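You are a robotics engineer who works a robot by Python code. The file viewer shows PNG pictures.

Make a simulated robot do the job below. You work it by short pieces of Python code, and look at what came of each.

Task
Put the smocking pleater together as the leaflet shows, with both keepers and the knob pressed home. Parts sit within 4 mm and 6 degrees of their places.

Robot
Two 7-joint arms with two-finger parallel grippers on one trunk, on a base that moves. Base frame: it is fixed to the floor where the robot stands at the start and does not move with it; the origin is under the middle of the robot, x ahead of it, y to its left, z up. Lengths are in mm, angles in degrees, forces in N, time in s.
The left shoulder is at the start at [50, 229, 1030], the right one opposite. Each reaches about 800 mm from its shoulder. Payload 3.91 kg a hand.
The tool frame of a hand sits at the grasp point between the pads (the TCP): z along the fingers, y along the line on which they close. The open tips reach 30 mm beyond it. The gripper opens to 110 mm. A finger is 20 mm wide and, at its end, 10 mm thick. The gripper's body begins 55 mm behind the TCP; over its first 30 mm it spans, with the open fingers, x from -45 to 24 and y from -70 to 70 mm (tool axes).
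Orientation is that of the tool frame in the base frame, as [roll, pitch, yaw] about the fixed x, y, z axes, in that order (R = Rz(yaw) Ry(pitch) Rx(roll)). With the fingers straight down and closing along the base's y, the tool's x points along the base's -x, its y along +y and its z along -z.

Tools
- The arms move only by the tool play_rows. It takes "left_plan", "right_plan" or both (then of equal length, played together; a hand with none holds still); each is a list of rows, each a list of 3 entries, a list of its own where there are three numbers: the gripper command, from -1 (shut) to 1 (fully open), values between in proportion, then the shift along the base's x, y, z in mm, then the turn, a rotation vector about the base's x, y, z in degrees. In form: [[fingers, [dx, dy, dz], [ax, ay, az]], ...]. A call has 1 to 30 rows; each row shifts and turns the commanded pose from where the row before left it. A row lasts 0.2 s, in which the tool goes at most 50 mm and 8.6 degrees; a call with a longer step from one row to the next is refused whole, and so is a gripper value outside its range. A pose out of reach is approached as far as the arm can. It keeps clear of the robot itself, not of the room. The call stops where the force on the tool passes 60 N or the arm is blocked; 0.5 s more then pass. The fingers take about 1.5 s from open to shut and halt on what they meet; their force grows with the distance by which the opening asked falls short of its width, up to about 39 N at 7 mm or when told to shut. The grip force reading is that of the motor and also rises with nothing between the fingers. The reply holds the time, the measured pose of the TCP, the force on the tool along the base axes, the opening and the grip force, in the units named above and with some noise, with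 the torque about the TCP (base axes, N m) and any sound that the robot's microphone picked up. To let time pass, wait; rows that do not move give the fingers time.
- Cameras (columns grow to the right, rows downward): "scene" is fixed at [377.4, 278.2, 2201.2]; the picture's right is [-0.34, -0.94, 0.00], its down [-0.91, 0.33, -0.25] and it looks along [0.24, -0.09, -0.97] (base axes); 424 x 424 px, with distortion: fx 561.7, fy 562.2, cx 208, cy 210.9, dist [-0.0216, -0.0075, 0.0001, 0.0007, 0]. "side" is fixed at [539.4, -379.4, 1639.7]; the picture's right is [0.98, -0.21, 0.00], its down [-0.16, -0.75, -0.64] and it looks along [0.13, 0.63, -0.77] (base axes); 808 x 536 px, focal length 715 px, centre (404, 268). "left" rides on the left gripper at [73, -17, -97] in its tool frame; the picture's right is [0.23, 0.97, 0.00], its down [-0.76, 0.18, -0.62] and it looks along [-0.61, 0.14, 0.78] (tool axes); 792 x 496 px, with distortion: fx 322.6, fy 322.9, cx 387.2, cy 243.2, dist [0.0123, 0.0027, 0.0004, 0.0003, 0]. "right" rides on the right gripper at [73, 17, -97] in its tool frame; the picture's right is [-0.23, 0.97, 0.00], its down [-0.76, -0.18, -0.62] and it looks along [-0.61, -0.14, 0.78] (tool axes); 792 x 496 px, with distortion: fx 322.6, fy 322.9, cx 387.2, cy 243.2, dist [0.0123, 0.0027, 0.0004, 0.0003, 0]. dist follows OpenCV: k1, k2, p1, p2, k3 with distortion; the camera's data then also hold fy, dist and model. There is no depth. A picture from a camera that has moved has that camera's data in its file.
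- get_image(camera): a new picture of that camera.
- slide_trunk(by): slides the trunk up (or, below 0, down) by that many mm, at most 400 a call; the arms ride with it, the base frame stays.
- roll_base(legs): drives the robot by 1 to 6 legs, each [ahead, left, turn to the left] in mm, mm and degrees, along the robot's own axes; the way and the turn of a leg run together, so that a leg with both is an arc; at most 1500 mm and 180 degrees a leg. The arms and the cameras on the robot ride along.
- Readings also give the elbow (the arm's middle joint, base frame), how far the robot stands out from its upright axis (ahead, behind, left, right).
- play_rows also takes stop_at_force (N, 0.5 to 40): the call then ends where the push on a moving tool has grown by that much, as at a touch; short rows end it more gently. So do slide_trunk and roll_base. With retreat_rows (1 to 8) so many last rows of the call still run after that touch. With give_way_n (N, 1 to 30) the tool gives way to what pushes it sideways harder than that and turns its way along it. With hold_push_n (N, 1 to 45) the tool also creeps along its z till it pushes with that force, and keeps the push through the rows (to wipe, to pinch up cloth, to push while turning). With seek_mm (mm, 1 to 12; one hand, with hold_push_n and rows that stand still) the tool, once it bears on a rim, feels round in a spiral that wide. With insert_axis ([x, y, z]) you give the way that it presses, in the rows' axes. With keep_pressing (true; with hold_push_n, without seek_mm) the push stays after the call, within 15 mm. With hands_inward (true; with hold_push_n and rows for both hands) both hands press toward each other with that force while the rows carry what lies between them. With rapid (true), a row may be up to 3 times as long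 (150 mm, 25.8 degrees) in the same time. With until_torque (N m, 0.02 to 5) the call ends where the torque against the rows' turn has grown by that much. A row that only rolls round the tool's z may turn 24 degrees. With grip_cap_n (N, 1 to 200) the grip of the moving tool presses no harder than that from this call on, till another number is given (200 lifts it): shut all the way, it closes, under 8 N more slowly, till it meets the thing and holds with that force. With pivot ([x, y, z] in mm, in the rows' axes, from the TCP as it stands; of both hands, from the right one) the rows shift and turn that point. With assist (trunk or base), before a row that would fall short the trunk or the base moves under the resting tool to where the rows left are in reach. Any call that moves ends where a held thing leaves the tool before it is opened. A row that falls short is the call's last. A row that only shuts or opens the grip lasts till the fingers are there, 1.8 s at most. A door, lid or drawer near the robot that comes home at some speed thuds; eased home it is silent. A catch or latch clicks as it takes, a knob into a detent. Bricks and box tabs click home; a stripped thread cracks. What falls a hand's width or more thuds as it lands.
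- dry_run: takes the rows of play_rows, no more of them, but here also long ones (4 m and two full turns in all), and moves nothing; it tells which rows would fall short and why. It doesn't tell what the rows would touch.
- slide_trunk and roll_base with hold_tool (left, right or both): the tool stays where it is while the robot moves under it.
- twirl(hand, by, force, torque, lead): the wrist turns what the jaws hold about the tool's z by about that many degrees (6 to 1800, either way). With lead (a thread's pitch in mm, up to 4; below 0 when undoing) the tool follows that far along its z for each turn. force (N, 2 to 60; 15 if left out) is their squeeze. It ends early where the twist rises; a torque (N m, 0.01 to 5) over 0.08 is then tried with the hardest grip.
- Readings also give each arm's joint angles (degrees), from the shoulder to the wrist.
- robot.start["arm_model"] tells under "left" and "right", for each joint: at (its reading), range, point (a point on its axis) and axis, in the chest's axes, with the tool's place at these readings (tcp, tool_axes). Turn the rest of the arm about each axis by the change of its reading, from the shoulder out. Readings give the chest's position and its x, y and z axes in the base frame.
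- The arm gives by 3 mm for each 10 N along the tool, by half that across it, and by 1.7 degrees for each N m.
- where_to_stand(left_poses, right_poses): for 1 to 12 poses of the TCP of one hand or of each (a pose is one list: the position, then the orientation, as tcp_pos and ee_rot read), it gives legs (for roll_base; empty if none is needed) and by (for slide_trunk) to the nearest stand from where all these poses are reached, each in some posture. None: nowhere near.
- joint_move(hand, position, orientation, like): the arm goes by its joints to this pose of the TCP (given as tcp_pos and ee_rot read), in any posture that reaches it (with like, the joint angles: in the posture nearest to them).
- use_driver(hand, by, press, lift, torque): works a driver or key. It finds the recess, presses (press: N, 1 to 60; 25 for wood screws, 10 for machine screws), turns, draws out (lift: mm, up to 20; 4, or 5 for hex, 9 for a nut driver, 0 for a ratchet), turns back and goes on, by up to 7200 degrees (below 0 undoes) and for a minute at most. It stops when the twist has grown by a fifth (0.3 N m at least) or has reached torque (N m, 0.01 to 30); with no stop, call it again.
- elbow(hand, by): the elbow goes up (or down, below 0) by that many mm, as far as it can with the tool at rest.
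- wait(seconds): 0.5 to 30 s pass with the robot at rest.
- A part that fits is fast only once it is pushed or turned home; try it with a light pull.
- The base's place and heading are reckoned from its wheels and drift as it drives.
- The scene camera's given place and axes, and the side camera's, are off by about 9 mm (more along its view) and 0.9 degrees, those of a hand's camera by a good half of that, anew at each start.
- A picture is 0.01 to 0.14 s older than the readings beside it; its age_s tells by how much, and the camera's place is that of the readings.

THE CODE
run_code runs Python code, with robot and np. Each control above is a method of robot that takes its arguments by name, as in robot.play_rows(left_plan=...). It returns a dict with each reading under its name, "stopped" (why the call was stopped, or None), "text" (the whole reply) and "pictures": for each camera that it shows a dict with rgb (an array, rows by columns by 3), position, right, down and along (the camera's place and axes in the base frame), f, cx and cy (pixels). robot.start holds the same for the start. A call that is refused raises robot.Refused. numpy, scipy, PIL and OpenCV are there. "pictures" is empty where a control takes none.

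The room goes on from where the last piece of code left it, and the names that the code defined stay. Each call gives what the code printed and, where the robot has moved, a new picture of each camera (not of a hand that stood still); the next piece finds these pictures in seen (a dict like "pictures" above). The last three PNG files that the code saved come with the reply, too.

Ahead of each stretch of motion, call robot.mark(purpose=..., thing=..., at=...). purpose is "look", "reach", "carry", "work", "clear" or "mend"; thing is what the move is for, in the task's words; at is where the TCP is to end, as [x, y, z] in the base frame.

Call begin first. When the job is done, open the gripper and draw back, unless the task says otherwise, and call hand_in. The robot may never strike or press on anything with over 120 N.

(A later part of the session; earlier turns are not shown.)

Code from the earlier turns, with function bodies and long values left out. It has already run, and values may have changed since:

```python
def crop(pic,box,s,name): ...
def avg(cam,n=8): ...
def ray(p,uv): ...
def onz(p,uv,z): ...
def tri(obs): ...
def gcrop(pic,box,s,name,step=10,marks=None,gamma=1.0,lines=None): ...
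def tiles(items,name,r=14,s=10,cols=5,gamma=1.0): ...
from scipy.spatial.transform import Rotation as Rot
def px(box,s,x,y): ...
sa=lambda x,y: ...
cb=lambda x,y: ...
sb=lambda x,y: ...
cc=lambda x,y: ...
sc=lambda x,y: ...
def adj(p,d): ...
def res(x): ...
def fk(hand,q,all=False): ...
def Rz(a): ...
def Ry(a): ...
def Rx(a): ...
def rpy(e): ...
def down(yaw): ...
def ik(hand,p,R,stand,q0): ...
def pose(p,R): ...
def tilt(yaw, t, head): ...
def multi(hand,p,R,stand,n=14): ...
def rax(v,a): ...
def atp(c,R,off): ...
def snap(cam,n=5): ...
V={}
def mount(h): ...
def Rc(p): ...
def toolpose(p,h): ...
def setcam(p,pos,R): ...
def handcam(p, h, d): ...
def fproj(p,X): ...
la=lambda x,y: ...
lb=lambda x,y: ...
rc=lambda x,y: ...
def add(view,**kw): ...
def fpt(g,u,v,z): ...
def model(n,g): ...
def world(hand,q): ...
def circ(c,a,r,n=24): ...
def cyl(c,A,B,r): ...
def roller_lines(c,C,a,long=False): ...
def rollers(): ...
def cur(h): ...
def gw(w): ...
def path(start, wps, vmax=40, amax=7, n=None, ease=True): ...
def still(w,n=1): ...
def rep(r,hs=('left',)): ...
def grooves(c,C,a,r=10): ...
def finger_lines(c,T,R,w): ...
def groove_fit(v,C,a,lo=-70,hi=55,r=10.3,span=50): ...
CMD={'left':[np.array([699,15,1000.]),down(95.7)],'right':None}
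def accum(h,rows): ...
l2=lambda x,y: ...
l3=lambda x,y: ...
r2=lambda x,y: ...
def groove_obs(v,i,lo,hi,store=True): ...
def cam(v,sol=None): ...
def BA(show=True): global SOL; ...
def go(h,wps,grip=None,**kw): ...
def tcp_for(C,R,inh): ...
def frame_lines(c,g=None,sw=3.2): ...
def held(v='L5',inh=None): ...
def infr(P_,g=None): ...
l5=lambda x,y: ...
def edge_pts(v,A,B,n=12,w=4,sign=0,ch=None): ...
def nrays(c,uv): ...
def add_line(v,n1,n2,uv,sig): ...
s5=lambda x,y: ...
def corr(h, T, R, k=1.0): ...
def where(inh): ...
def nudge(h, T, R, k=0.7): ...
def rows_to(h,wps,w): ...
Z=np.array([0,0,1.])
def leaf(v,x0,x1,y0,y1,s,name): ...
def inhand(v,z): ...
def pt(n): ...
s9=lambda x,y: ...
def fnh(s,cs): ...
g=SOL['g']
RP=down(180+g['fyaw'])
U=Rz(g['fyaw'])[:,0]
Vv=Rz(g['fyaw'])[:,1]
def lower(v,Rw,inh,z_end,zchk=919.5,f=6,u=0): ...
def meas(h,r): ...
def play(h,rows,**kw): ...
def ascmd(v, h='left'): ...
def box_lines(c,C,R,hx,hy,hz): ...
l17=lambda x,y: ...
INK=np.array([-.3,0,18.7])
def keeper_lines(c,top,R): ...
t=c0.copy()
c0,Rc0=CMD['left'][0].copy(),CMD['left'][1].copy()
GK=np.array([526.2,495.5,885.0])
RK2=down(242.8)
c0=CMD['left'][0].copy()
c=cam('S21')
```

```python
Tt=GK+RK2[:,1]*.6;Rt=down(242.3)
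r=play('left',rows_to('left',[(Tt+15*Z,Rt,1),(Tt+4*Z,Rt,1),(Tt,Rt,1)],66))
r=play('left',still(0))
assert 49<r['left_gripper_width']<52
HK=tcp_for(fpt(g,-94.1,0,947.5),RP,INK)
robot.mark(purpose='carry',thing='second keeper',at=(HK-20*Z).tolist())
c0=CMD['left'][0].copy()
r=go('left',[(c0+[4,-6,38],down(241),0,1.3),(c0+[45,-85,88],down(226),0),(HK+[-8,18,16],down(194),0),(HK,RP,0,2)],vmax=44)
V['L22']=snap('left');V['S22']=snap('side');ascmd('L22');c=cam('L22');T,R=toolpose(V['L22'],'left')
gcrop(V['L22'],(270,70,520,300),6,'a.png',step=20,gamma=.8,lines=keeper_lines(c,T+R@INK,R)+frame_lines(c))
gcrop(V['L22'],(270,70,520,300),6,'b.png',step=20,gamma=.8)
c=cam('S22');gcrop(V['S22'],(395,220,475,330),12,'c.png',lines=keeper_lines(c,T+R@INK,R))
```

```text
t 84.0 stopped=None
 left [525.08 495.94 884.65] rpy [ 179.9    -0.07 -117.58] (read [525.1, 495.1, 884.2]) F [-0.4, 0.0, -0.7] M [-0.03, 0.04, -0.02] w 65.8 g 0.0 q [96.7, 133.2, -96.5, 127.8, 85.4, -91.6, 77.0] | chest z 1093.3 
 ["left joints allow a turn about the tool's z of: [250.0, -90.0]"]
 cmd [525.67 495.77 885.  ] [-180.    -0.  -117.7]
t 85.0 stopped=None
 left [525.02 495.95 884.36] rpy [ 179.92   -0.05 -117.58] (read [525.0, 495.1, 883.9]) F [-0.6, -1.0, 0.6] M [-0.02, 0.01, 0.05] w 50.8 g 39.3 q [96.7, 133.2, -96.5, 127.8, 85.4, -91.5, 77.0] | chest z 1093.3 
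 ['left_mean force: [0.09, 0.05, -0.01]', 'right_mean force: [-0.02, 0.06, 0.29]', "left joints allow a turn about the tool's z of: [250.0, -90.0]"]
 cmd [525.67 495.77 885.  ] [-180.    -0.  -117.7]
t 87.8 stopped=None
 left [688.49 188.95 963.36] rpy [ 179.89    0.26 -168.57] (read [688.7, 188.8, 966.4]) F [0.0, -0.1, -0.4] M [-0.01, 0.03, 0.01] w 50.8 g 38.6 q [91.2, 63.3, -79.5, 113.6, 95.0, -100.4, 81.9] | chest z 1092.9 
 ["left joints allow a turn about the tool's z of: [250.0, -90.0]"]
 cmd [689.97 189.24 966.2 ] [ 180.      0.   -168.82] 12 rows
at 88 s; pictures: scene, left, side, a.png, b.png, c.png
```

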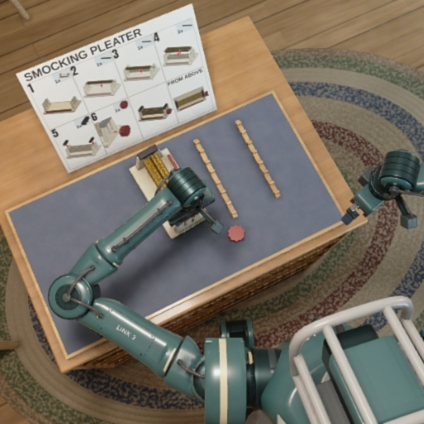

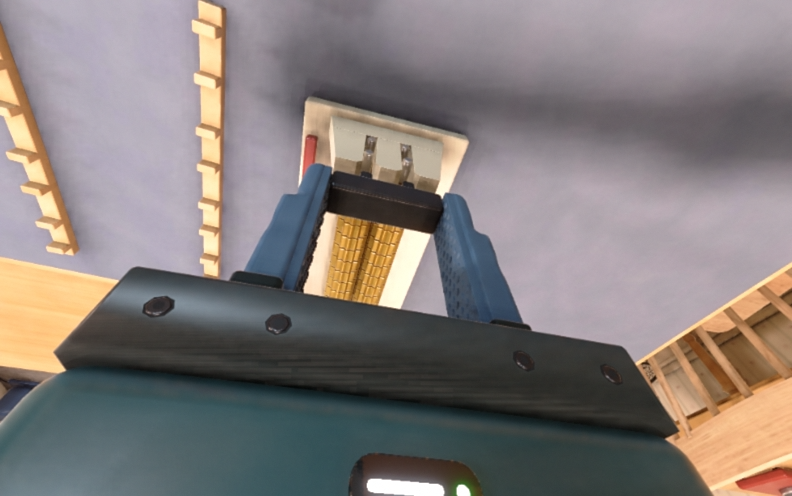

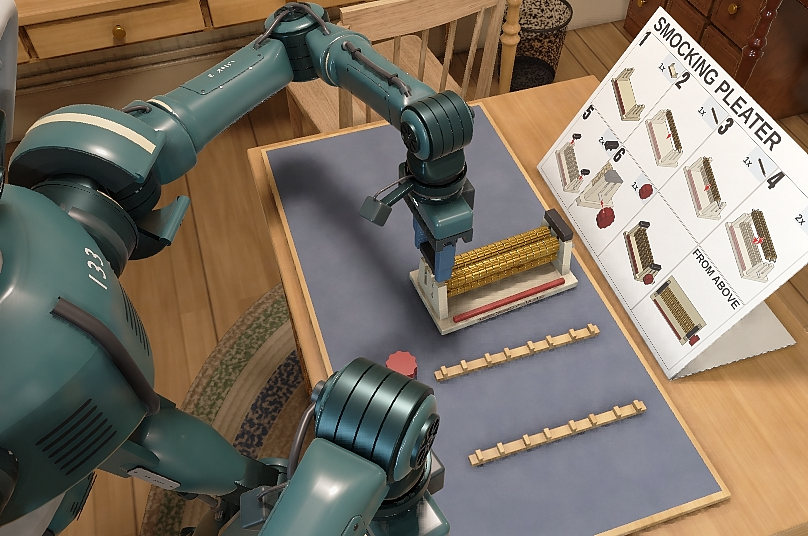

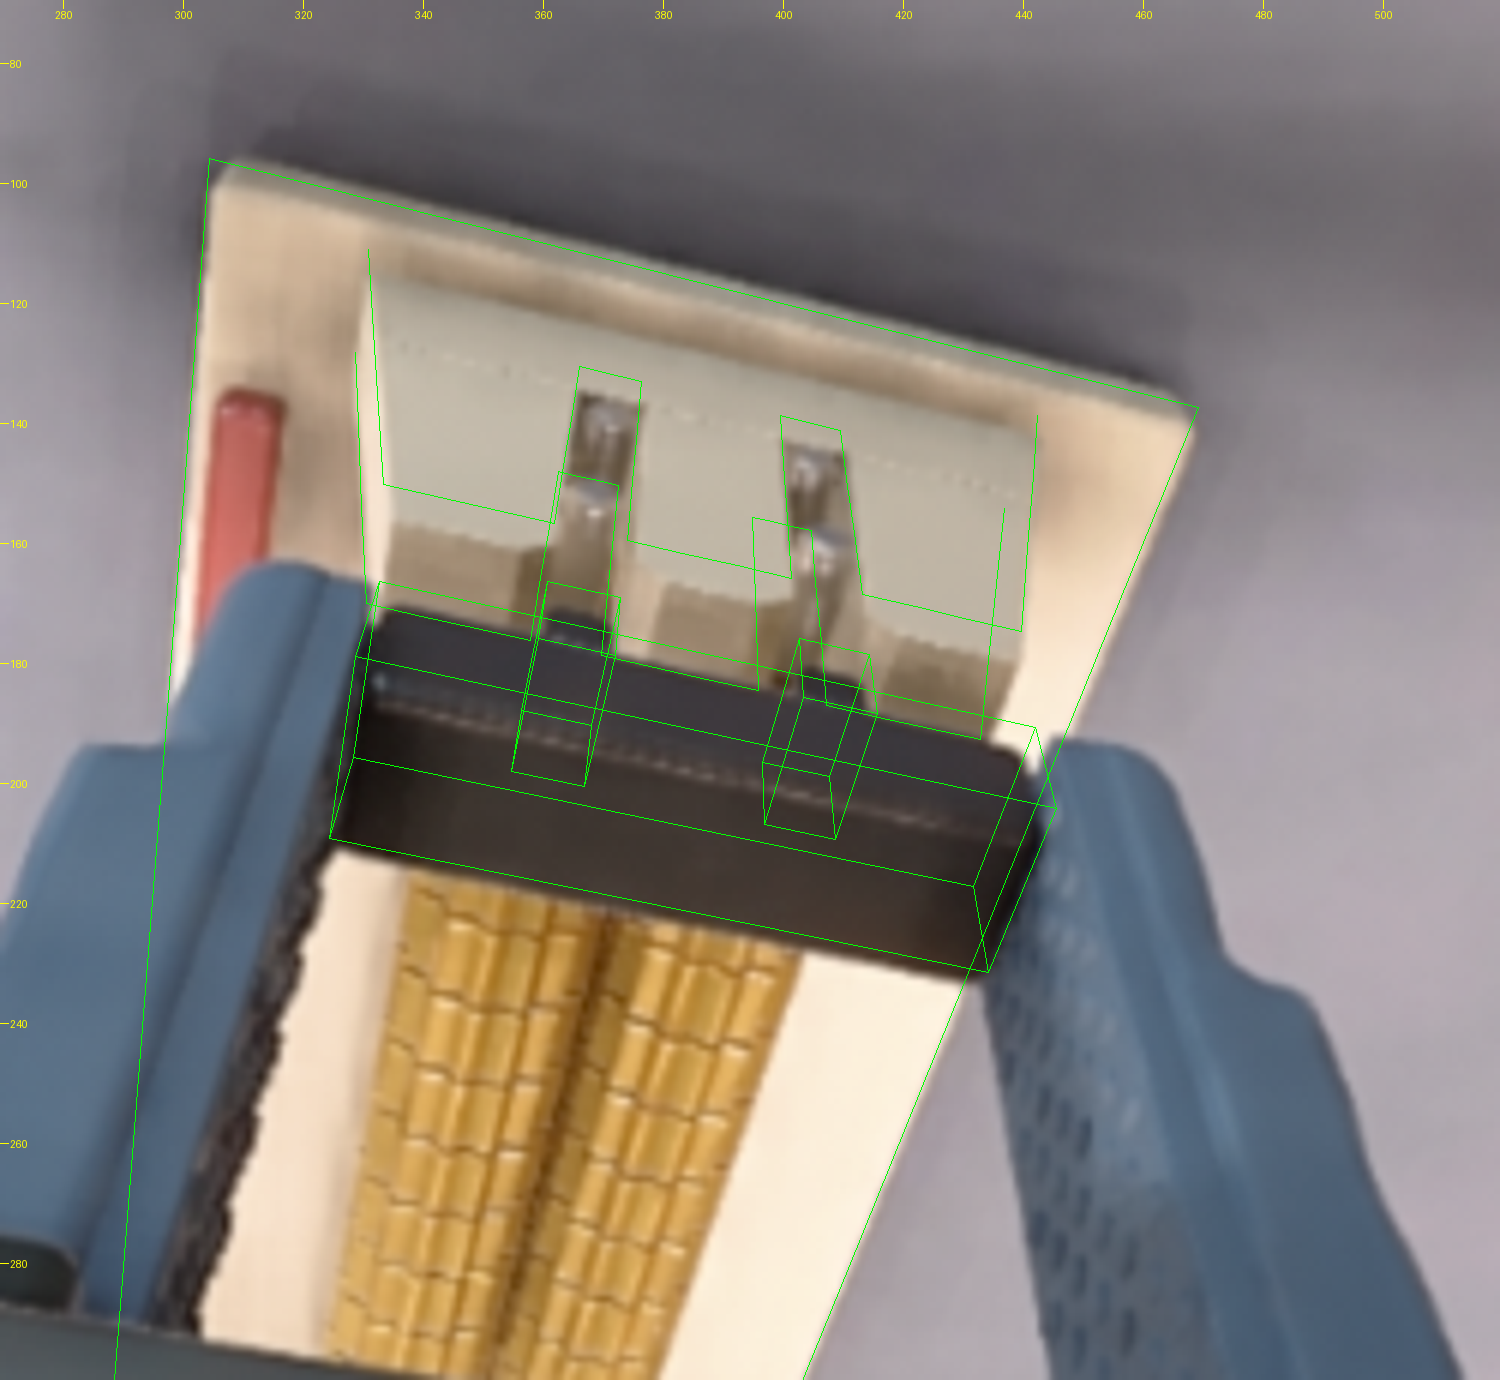

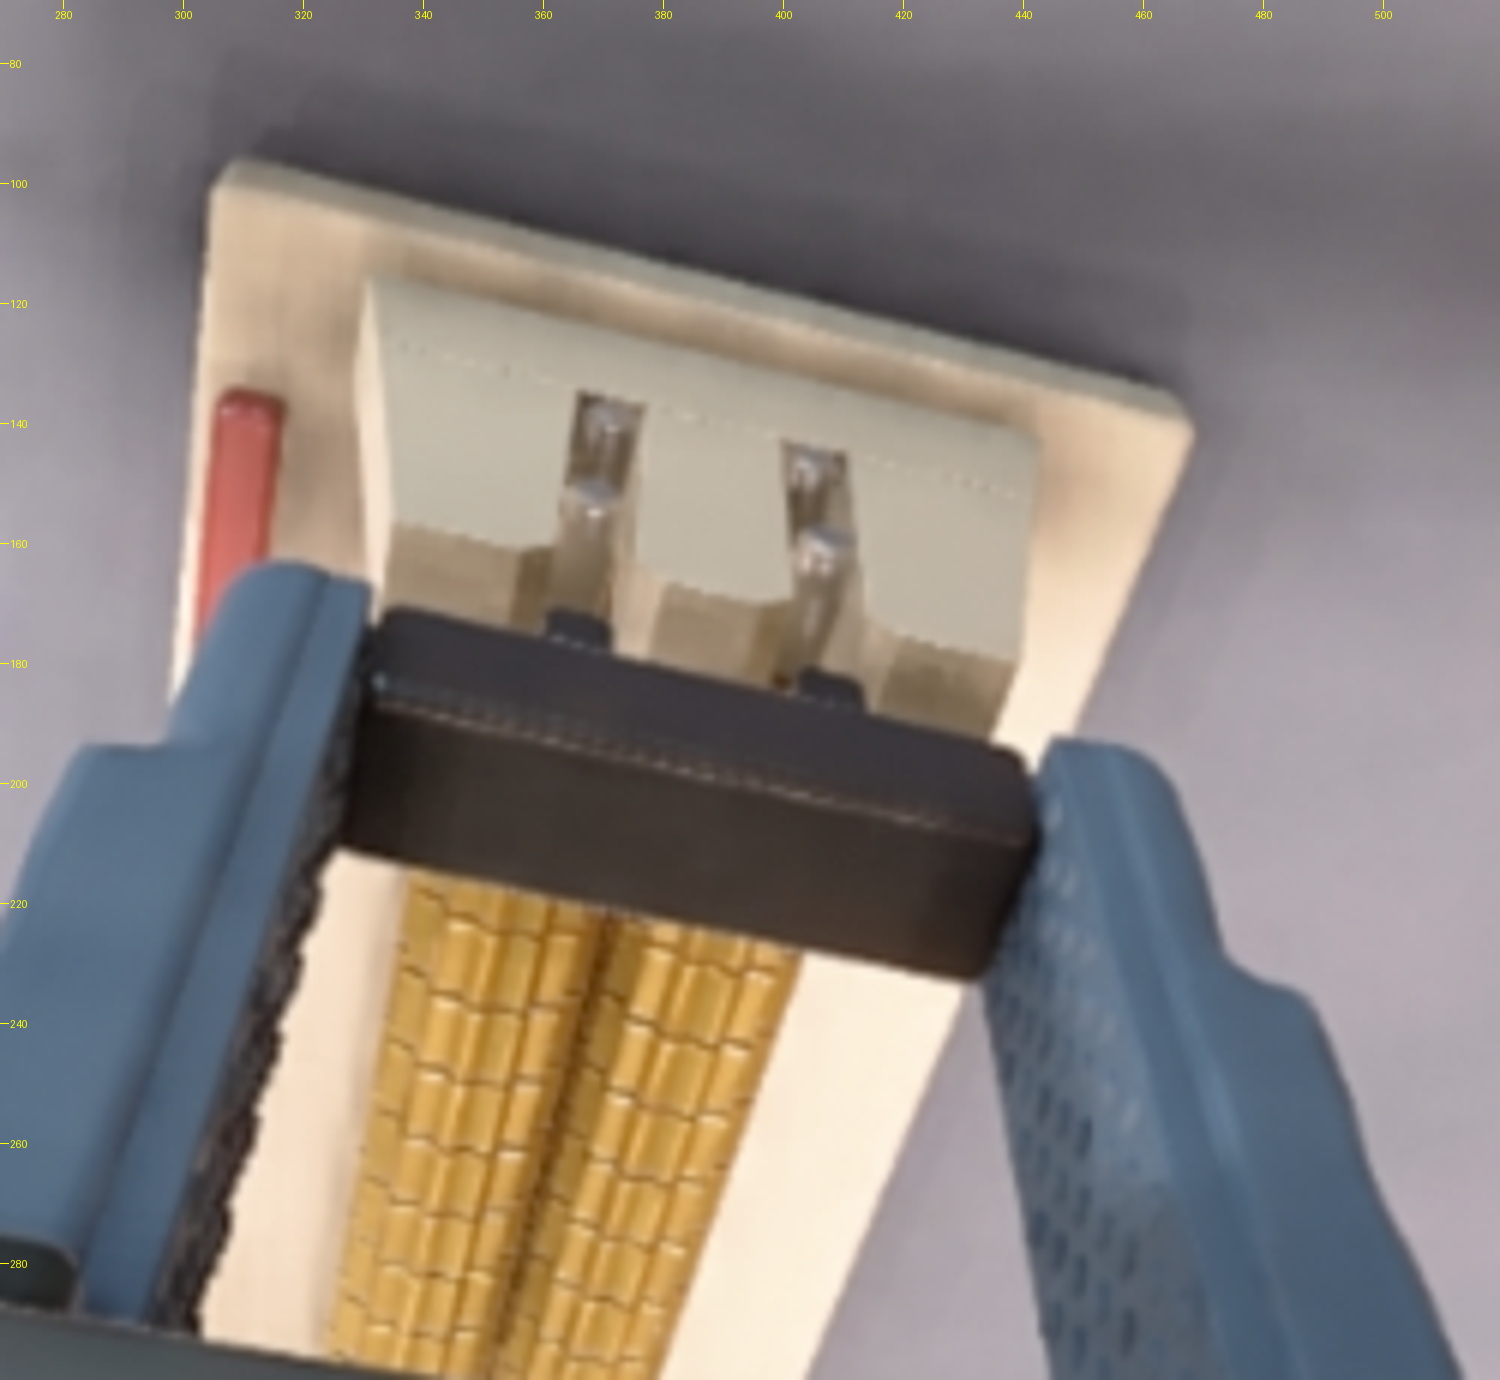

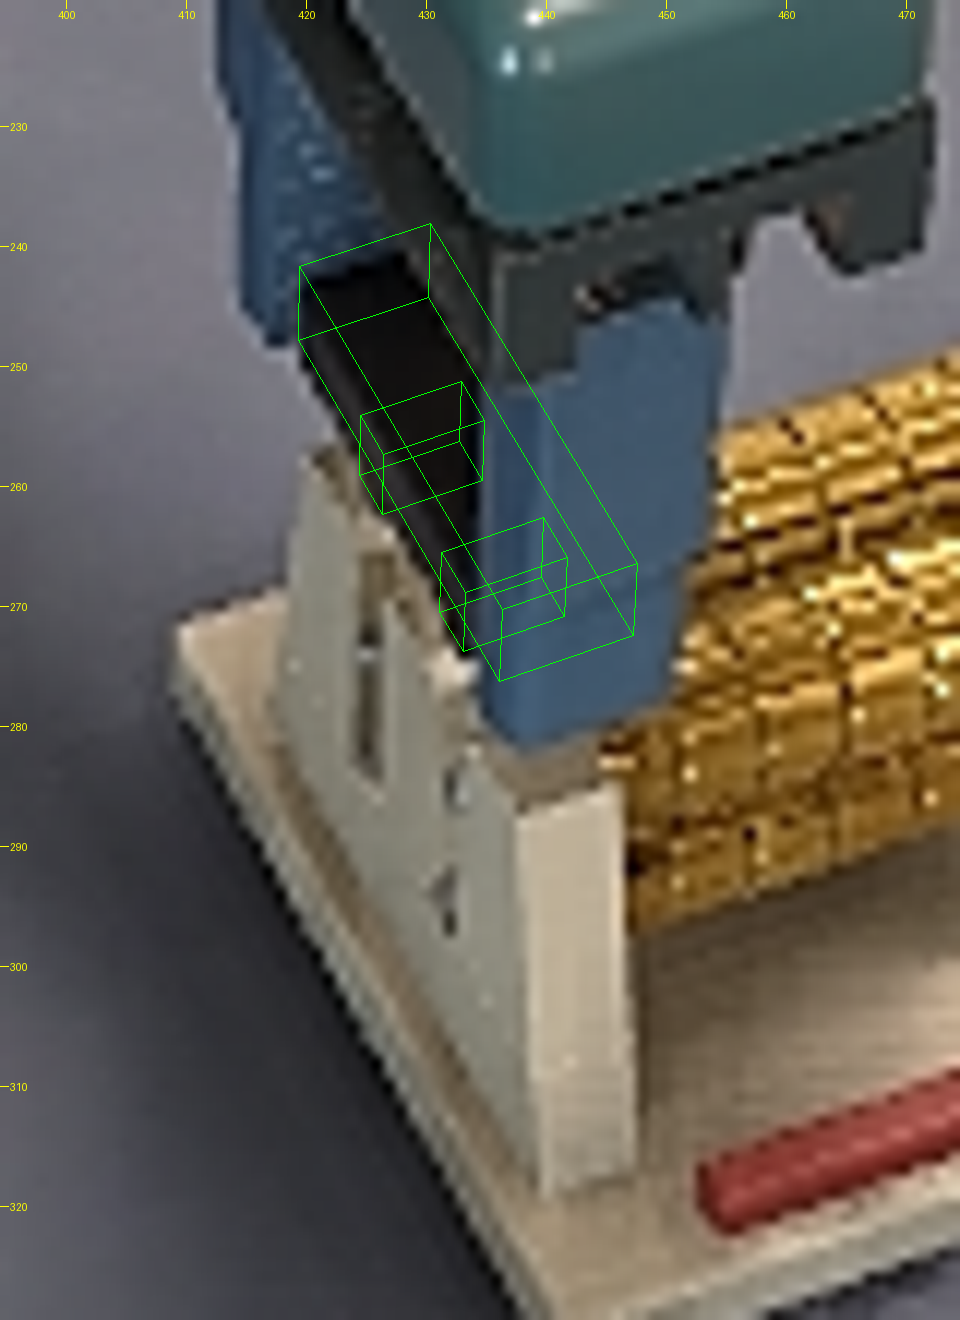

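```python
c0,Rc0=CMD['left'][0].copy(),CMD['left'][1].copy()
t=c0+1.0*U+.3*Vv
robot.mark(purpose='work',thing='second keeper',at=[float(t[0]),float(t[1]),945.5])
r=play('left',rows_to('left',[(t-4*Z,Rc0,1),(t-30*Z,Rc0,8)],0),stop_at_force=12)
print('keeper top',infr(meas('left',r)[0])-[0,0,18.7])
V['L23']=snap('left');V['S23']=snap('side')
gcrop(V['L23'],(290,100,480,250),8,'a.png',step=20,gamma=.7)
gcrop(V['S23'],(395,230,475,330),12,'b.png',gamma=.8,lines=box_lines(cam('S23'),fpt(g,-94.1,0,920),RP,7.5,25.5,6))
```

```text
t 90.1 stopped=stopped in row 9 (left hand): the force on the tool changed by as much as was asked; the commanded pose now lies on the row's line, as far along as the tool got
 left [690.18 189.5  946.02] rpy [ 179.87    0.07 -168.58] (read [690.0, 189.1, 947.3]) F [0.2, -0.1, 0.8] M [-0.05, 0.08, 0.02] w 50.8 g 39.1 q [88.7, 63.8, -80.2, 114.0, 93.0, -98.2, 81.5] | chest z 1092.8 
 ["left joints allow a turn about the tool's z of: [250.0, -90.0]", 'heard: snap', "stopped in row 9 (left hand): the force on the tool changed by as much as was asked; the commanded pose now lies on the row's line, as far along as the tool got"]
 cmd [690.9  189.73 946.66] [ 180.      0.   -168.82]
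keeper top [-94.28   0.03 927.96]
at 90 s; pictures: scene, left, side, a.png, b.png
```

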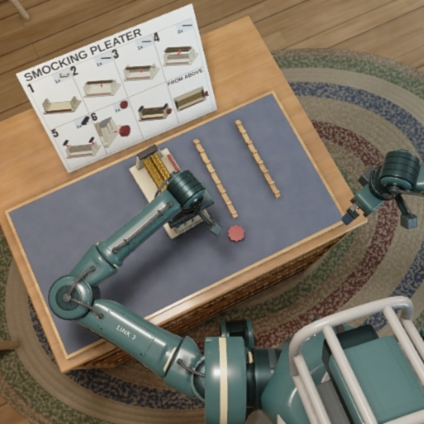

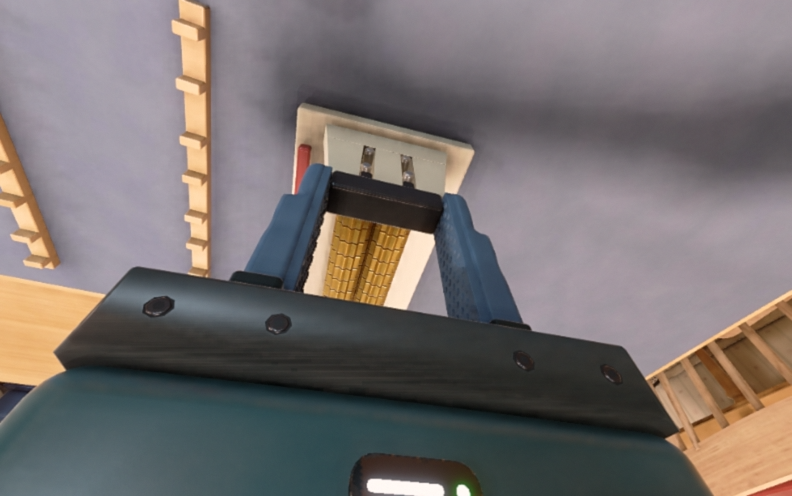

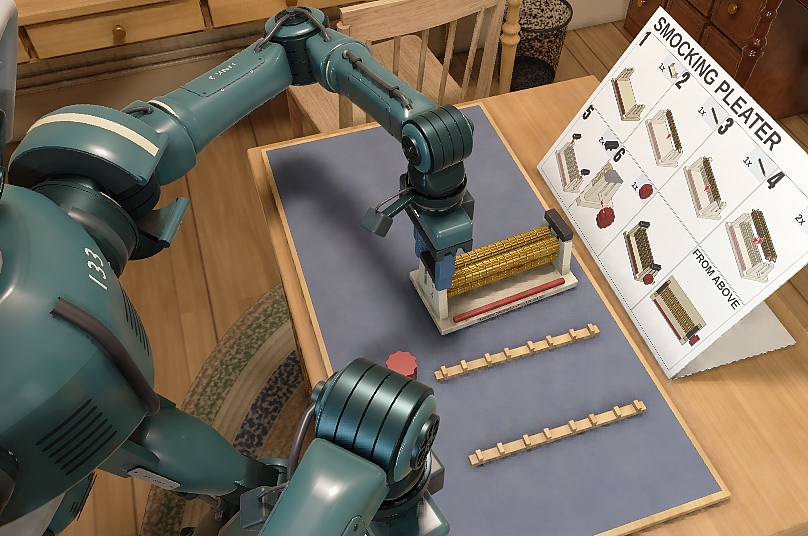

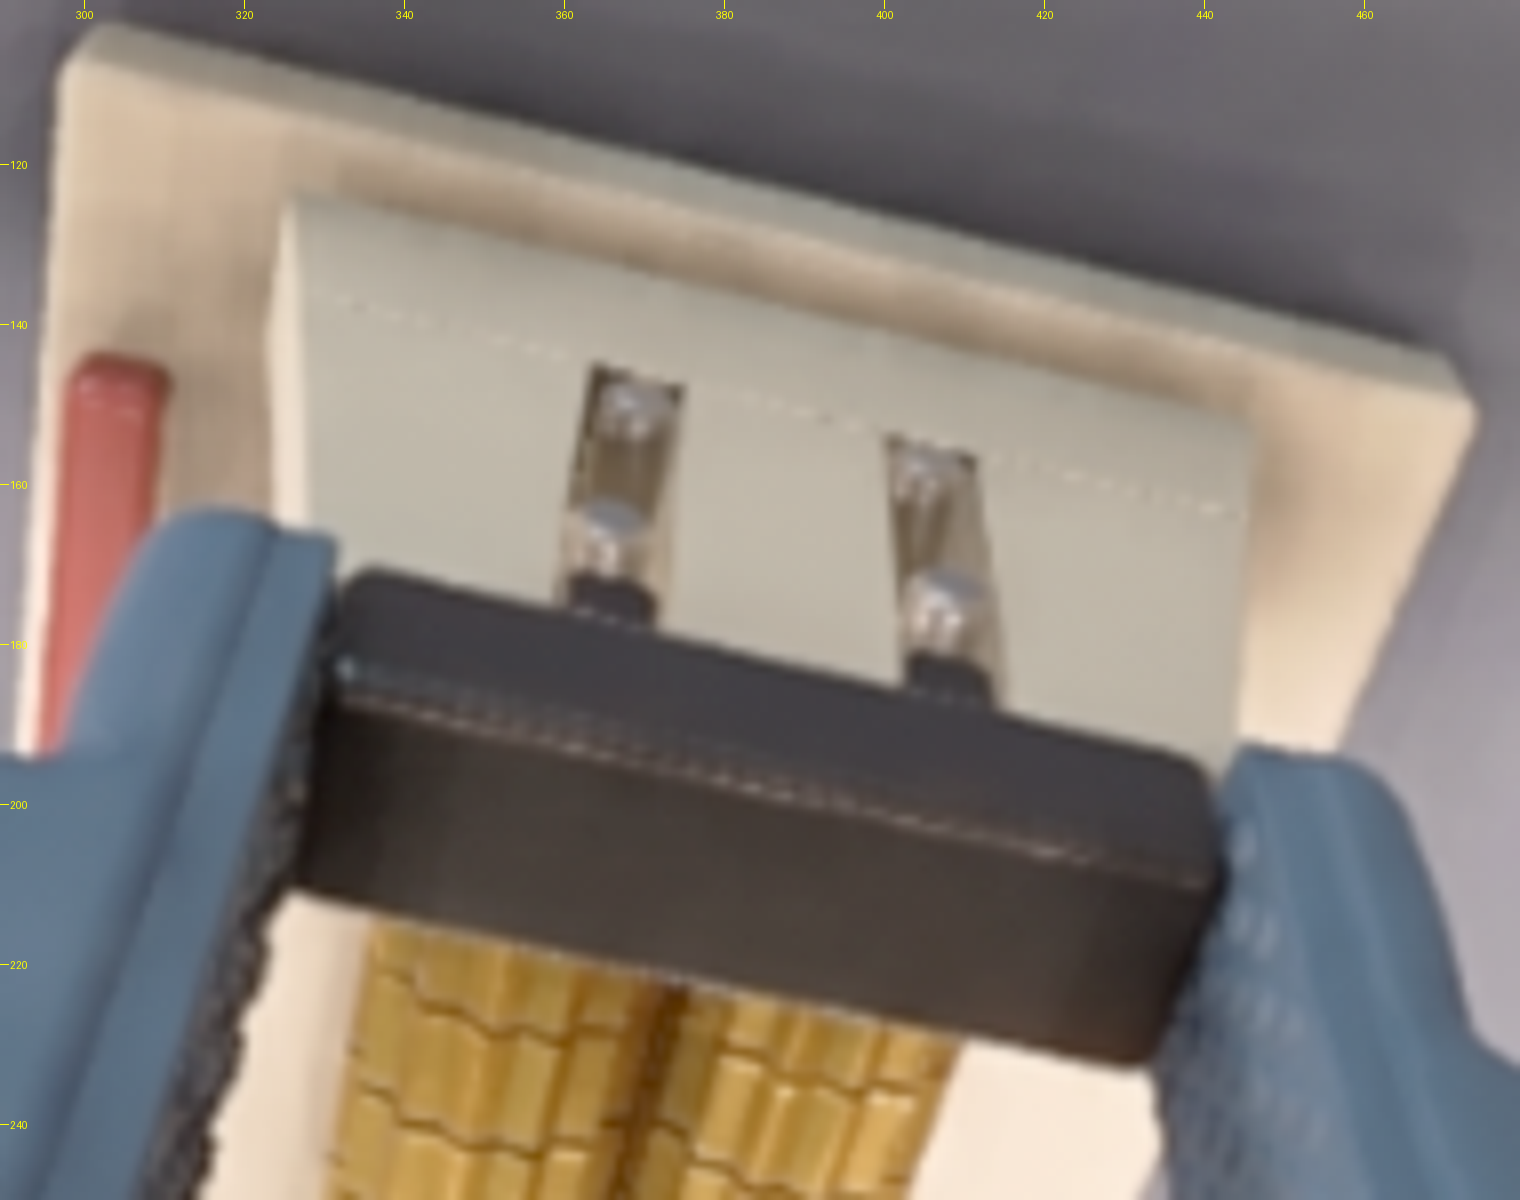

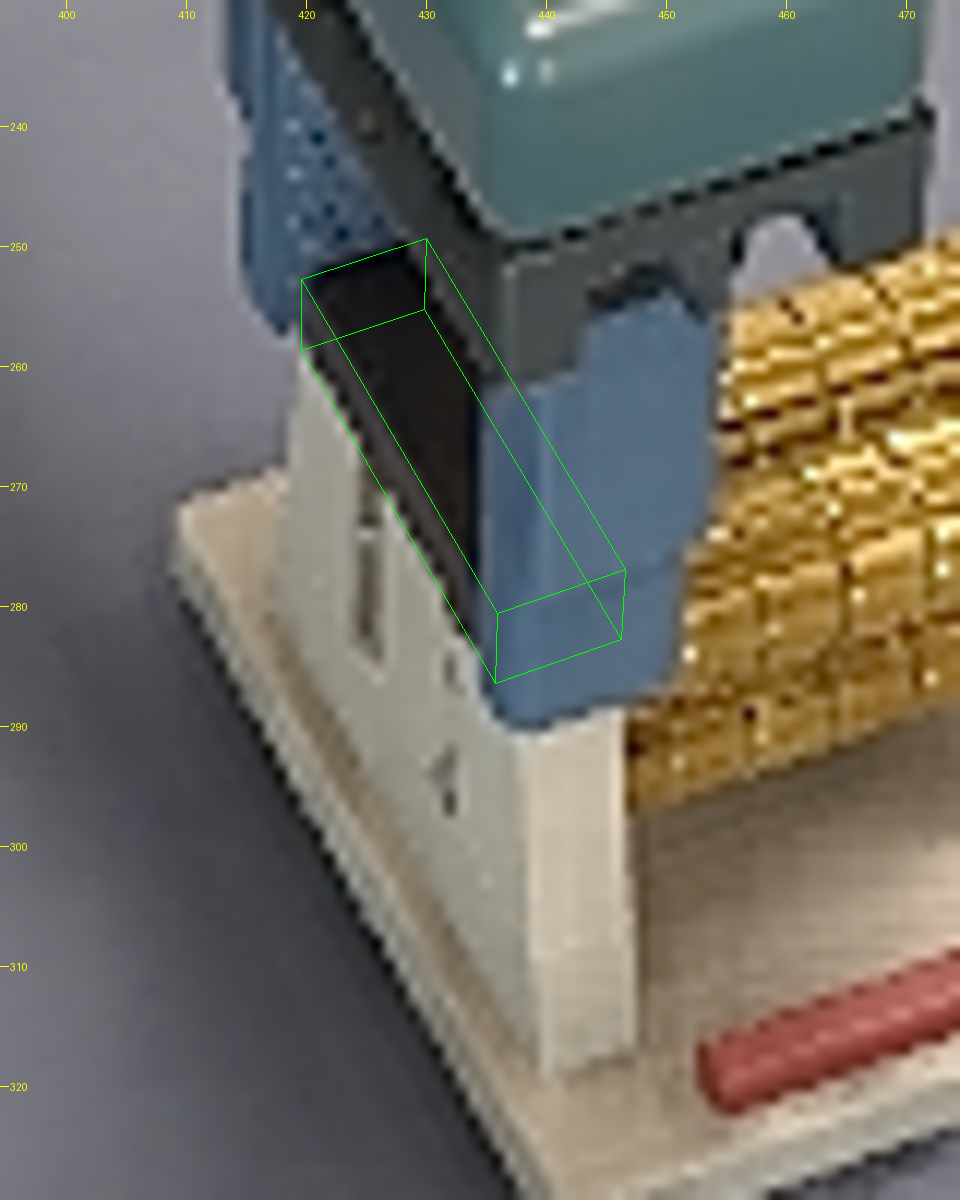

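```python
STAND=(207.6,62.1,-19.85,1092.)
hh=100;tt_=50;hv=Rz(hh)[:,0]
RG0=down(hh+90);RG=tilt(hh+90,tt_,hh);RL=tilt(hh,90-tt_,hh+180)
print(RG[:,2],RL[:,0],RL[:,2],RG[:,1])
KH=np.array([628,80,930.]);KN=np.array([626.1,88.2,857.8])
qR=np.array(r['right_joint angles']);qL=np.array(r['left_joint angles'])
for n,p,R in(('pick',KN+22.7*Z,RG0),('hand',atp(KH,RG,22.7),RG),('back',atp(KH,RG,120),RG),('brace',fpt(g,-125,-5,905),tilt(220,50,40))):
    qR,e,el=ik('right',p,R,STAND,qR);print('R',n,p,np.round(qR),round(e,1),np.round(el))
WL=np.array([612,255,1015.])
for n,p,R in(('wait',WL,RL),('pre',atp(KH,RL,62),RL),('take',atp(KH,RL,12),RL),('mid',fpt(g,0,-10,1000),down(160)),('ins',fpt(g,142,-10.5,890),RP),('insH',fpt(g,142,-10.5,975),RP)):
    qL,e,el=ik('left',p,R,STAND,qL);print('L',n,p,np.round(qL),round(e,1),np.round(el))
def hand_pts(T,R):
    P_=[[x,y,z] for x in(-45,-10,24) for y in(-70,-35,0,35,70) for z in(-55,-85,-110)]+[[x,y,z] for x in(-10,10) for y in(-50,-35,35,50) for z in(28,0,-30)]
    P_+=[[50*np.cos(a),50*np.sin(a),z] for a in np.arange(0,6.2,.785) for z in(-135,-165,-195,-235)]+[[x,y,z] for x in(58,92) for y in(-35,0,35) for z in(-82,-120)]
    return T+np.array(P_)@R.T
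def clearance(lp,rp):
    from scipy.spatial.distance import cdist
    Lp=[CMD['left'][0].copy(),CMD['left'][1].copy()];Rp_=[CMD['right'][0].copy(),CMD['right'][1].copy()];out=[]
    for a,b in zip(lp,rp):
        for S_,w in((Lp,a),(Rp_,b)):S_[0]=S_[0]+w[1];S_[1]=Rot.from_rotvec(np.radians(w[2])).as_matrix()@S_[1]
        A,B=hand_pts(*Lp),hand_pts(*Rp_);out.append((int(cdist(A,B).min()),int(A[:,2].min()),int(B[:,2].min())))
    return out
CMD['right']=[np.array([560,-175,1050.]),down(200)]
c0=CMD['left'][0].copy()
lp=path(CMD['left'],[(c0+[0,0,26],RP,68,1.8),(c0+[-22,24,58],tilt(165,8,280),62),(WL,RL,62)],amax=7.5)
rp=path(CMD['right'],[([590,-70,1005],down(196),62),(KN+[-4,-14,95],RG0,62),(KN+55*Z,RG0,62,1.4)],n=len(lp))
print(len(lp),len(rp),clearance(lp,rp));print(robot.dry_run(left_plan=lp,right_plan=rp)['text'])
```

```text
[-0.13  0.75 -0.64] [-0.13  0.75 -0.64] [ 0.11 -0.63 -0.77] [-0.11  0.63  0.77]
R pick [626.1  88.2 880.5] [  90.  -15.  -94.   71.  -89.   86. -124.] 0.0 [ 487. -178. 1090.]
R hand [631.02  62.87 944.59] [  72.    7.  -70.   81.  -72.   72. -143.] 0.0 [ 449. -288. 1001.]
R back [ 643.96  -10.53 1007.13] [  77.   13.  -64.   80.  -66.   82. -145.] 0.0 [ 441. -324. 1033.]
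R brace [660.92 178.41 905.  ] [  74.   -9.  -88.   91. -141.   57. -131.] 0.0 [ 474. -206. 1009.]
L wait [ 612.  255. 1015.] [108. 106. -90. 131. 120. -73. -34.] 0.0 [ 377.  567. 1071.]
L pre [621.08 119.25 977.49] [102.  81. -95. 135. 100. -53.  -7.] 0.0 [ 499.  522. 1104.]
L take [626.66  87.6  939.19] [ 97.  74. -99. 133.  90. -47.  -1.] 0.0 [ 531.  499. 1101.]
L mid [ 784.52  197.73 1000.  ] [ 112.   54. -104.   88.  103.  -95.   33.] 0.0 [ 588.  423. 1161.]
L ins [923.93 224.77 890.  ] [  94.   33. -105.   36.  103.  -85.   32.] 0.0 [ 638.  315. 1103.]
L insH [923.93 224.77 975.  ] [ 102.   32. -105.   32.  103.  -94.   31.] 0.0 [ 636.  307. 1142.]
16 16 [(225, 930, 1017), (203, 947, 1008), (185, 957, 999), (171, 965, 990), (160, 969, 982), (144, 970, 974), (120, 971, 966), (98, 972, 960), (80, 973, 953), (74, 974, 946), (70, 976, 938), (64, 979, 929), (63, 981, 917), (67, 984, 902), (69, 986, 890), (71, 987, 884)]
every row is in reach
at 90 s; pictures: scene, side
```

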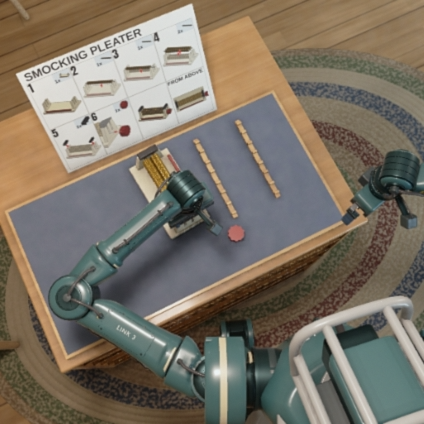

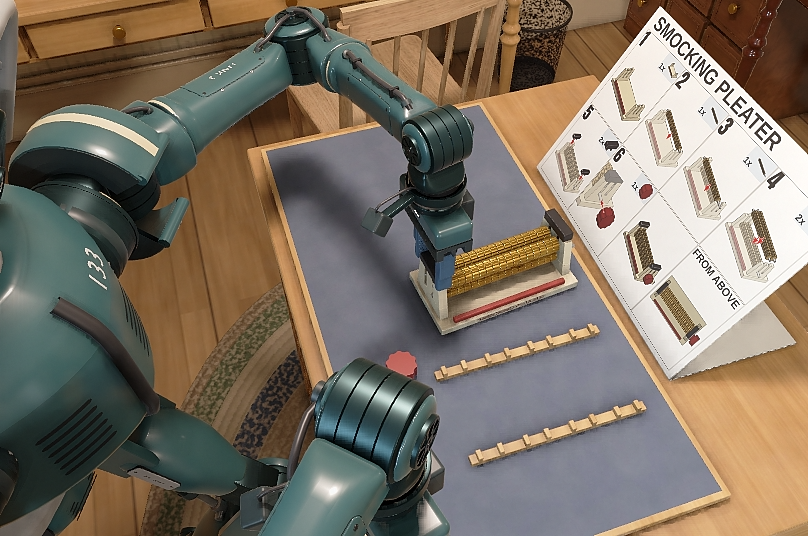

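```python
robot.mark(purpose='clear',thing='second keeper',at=(CMD['left'][0]+26*Z).tolist())
r=play('left',still(68))
def both(lp,rp,**kw):
    r=robot.play_rows(left_plan=lp,right_plan=rp,**kw)
    if r['stopped']:
        for h in('left','right'):CMD[h]=list(meas(h,r))
    else: accum('left',lp);accum('right',rp)
    rep(r,('left','right'));return r
robot.mark(purpose='reach',thing='knob',at=(KN+22.7*Z).tolist())
r=both(lp,rp)
V['R3']=snap('right');V['L24']=snap('left');V['S24']=snap('side');V['C24']=snap('scene')
def knob_lines(c,M,a):   # M: middle of the rim, a: toward the hub
    return cyl(c,M-a*8.7,M+a*8.7,20)+cyl(c,M+a*8.7,M+a*15,12)
c=cam('R3');T,R=toolpose(V['R3'],'right')
gcrop(V['R3'],(290,80,510,260),7,'a.png',step=20,lines=knob_lines(c,KN,-Z)+finger_lines(c,T,R,62))
c=cam('S24');gcrop(V['S24'],(400,195,600,340),8,'b.png',gamma=.8,lines=box_lines(c,fpt(g,-94.1,0,920),RP,7.5,25.5,6)+box_lines(c,fpt(g,94.1,0,920),RP,7.5,25.5,6))
```

```text
t 90.7 stopped=None
 left [690.22 189.46 946.07] rpy [ 179.88    0.02 -168.59] (read [690.0, 189.1, 947.3]) F [-0.3, -0.4, 0.4] M [-0.02, -0.01, 0.03] w 67.8 g 0.2 q [88.7, 63.8, -80.2, 114.0, 93.0, -98.2, 81.5] | chest z 1092.9 
 ['left_mean force: [-0.08, -0.09, 0.4]', 'right_mean force: [0.15, 0.06, 0.01]', "left joints allow a turn about the tool's z of: [250.0, -90.0]"]
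 cmd [690.9  189.73 946.66] [ 180.      0.   -168.82]
t 94.4 stopped=None
 left [ 609.35  254.35 1013.74] rpy [179.8   40.25  99.87] (read [609.8, 255.1, 1014.7]) F [-0.1, 0.3, -0.9] M [0.03, -0.03, -0.01] w 61.7 g 0.0 q [91.5, 107.0, -76.2, 131.3, 123.1, -68.6, -37.1]
 right [626.09  86.92 914.62] rpy [-179.76   -0.12 -170.18] (read [625.2, 86.5, 913.3]) F [0.7, -1.0, -1.1] M [-0.01, 0.0, -0.03] w 61.9 g 0.2 q [102.3, -15.4, -101.3, 72.0, -74.0, 80.4, -124.9] | chest z 1091.8 
 ["left joints allow a turn about the tool's z of: [140.0, -240.0]", "right joints allow a turn about the tool's z of: [210.0, -40.0]"]
at 94 s; pictures: scene, right, left, side, a.png, b.png
```

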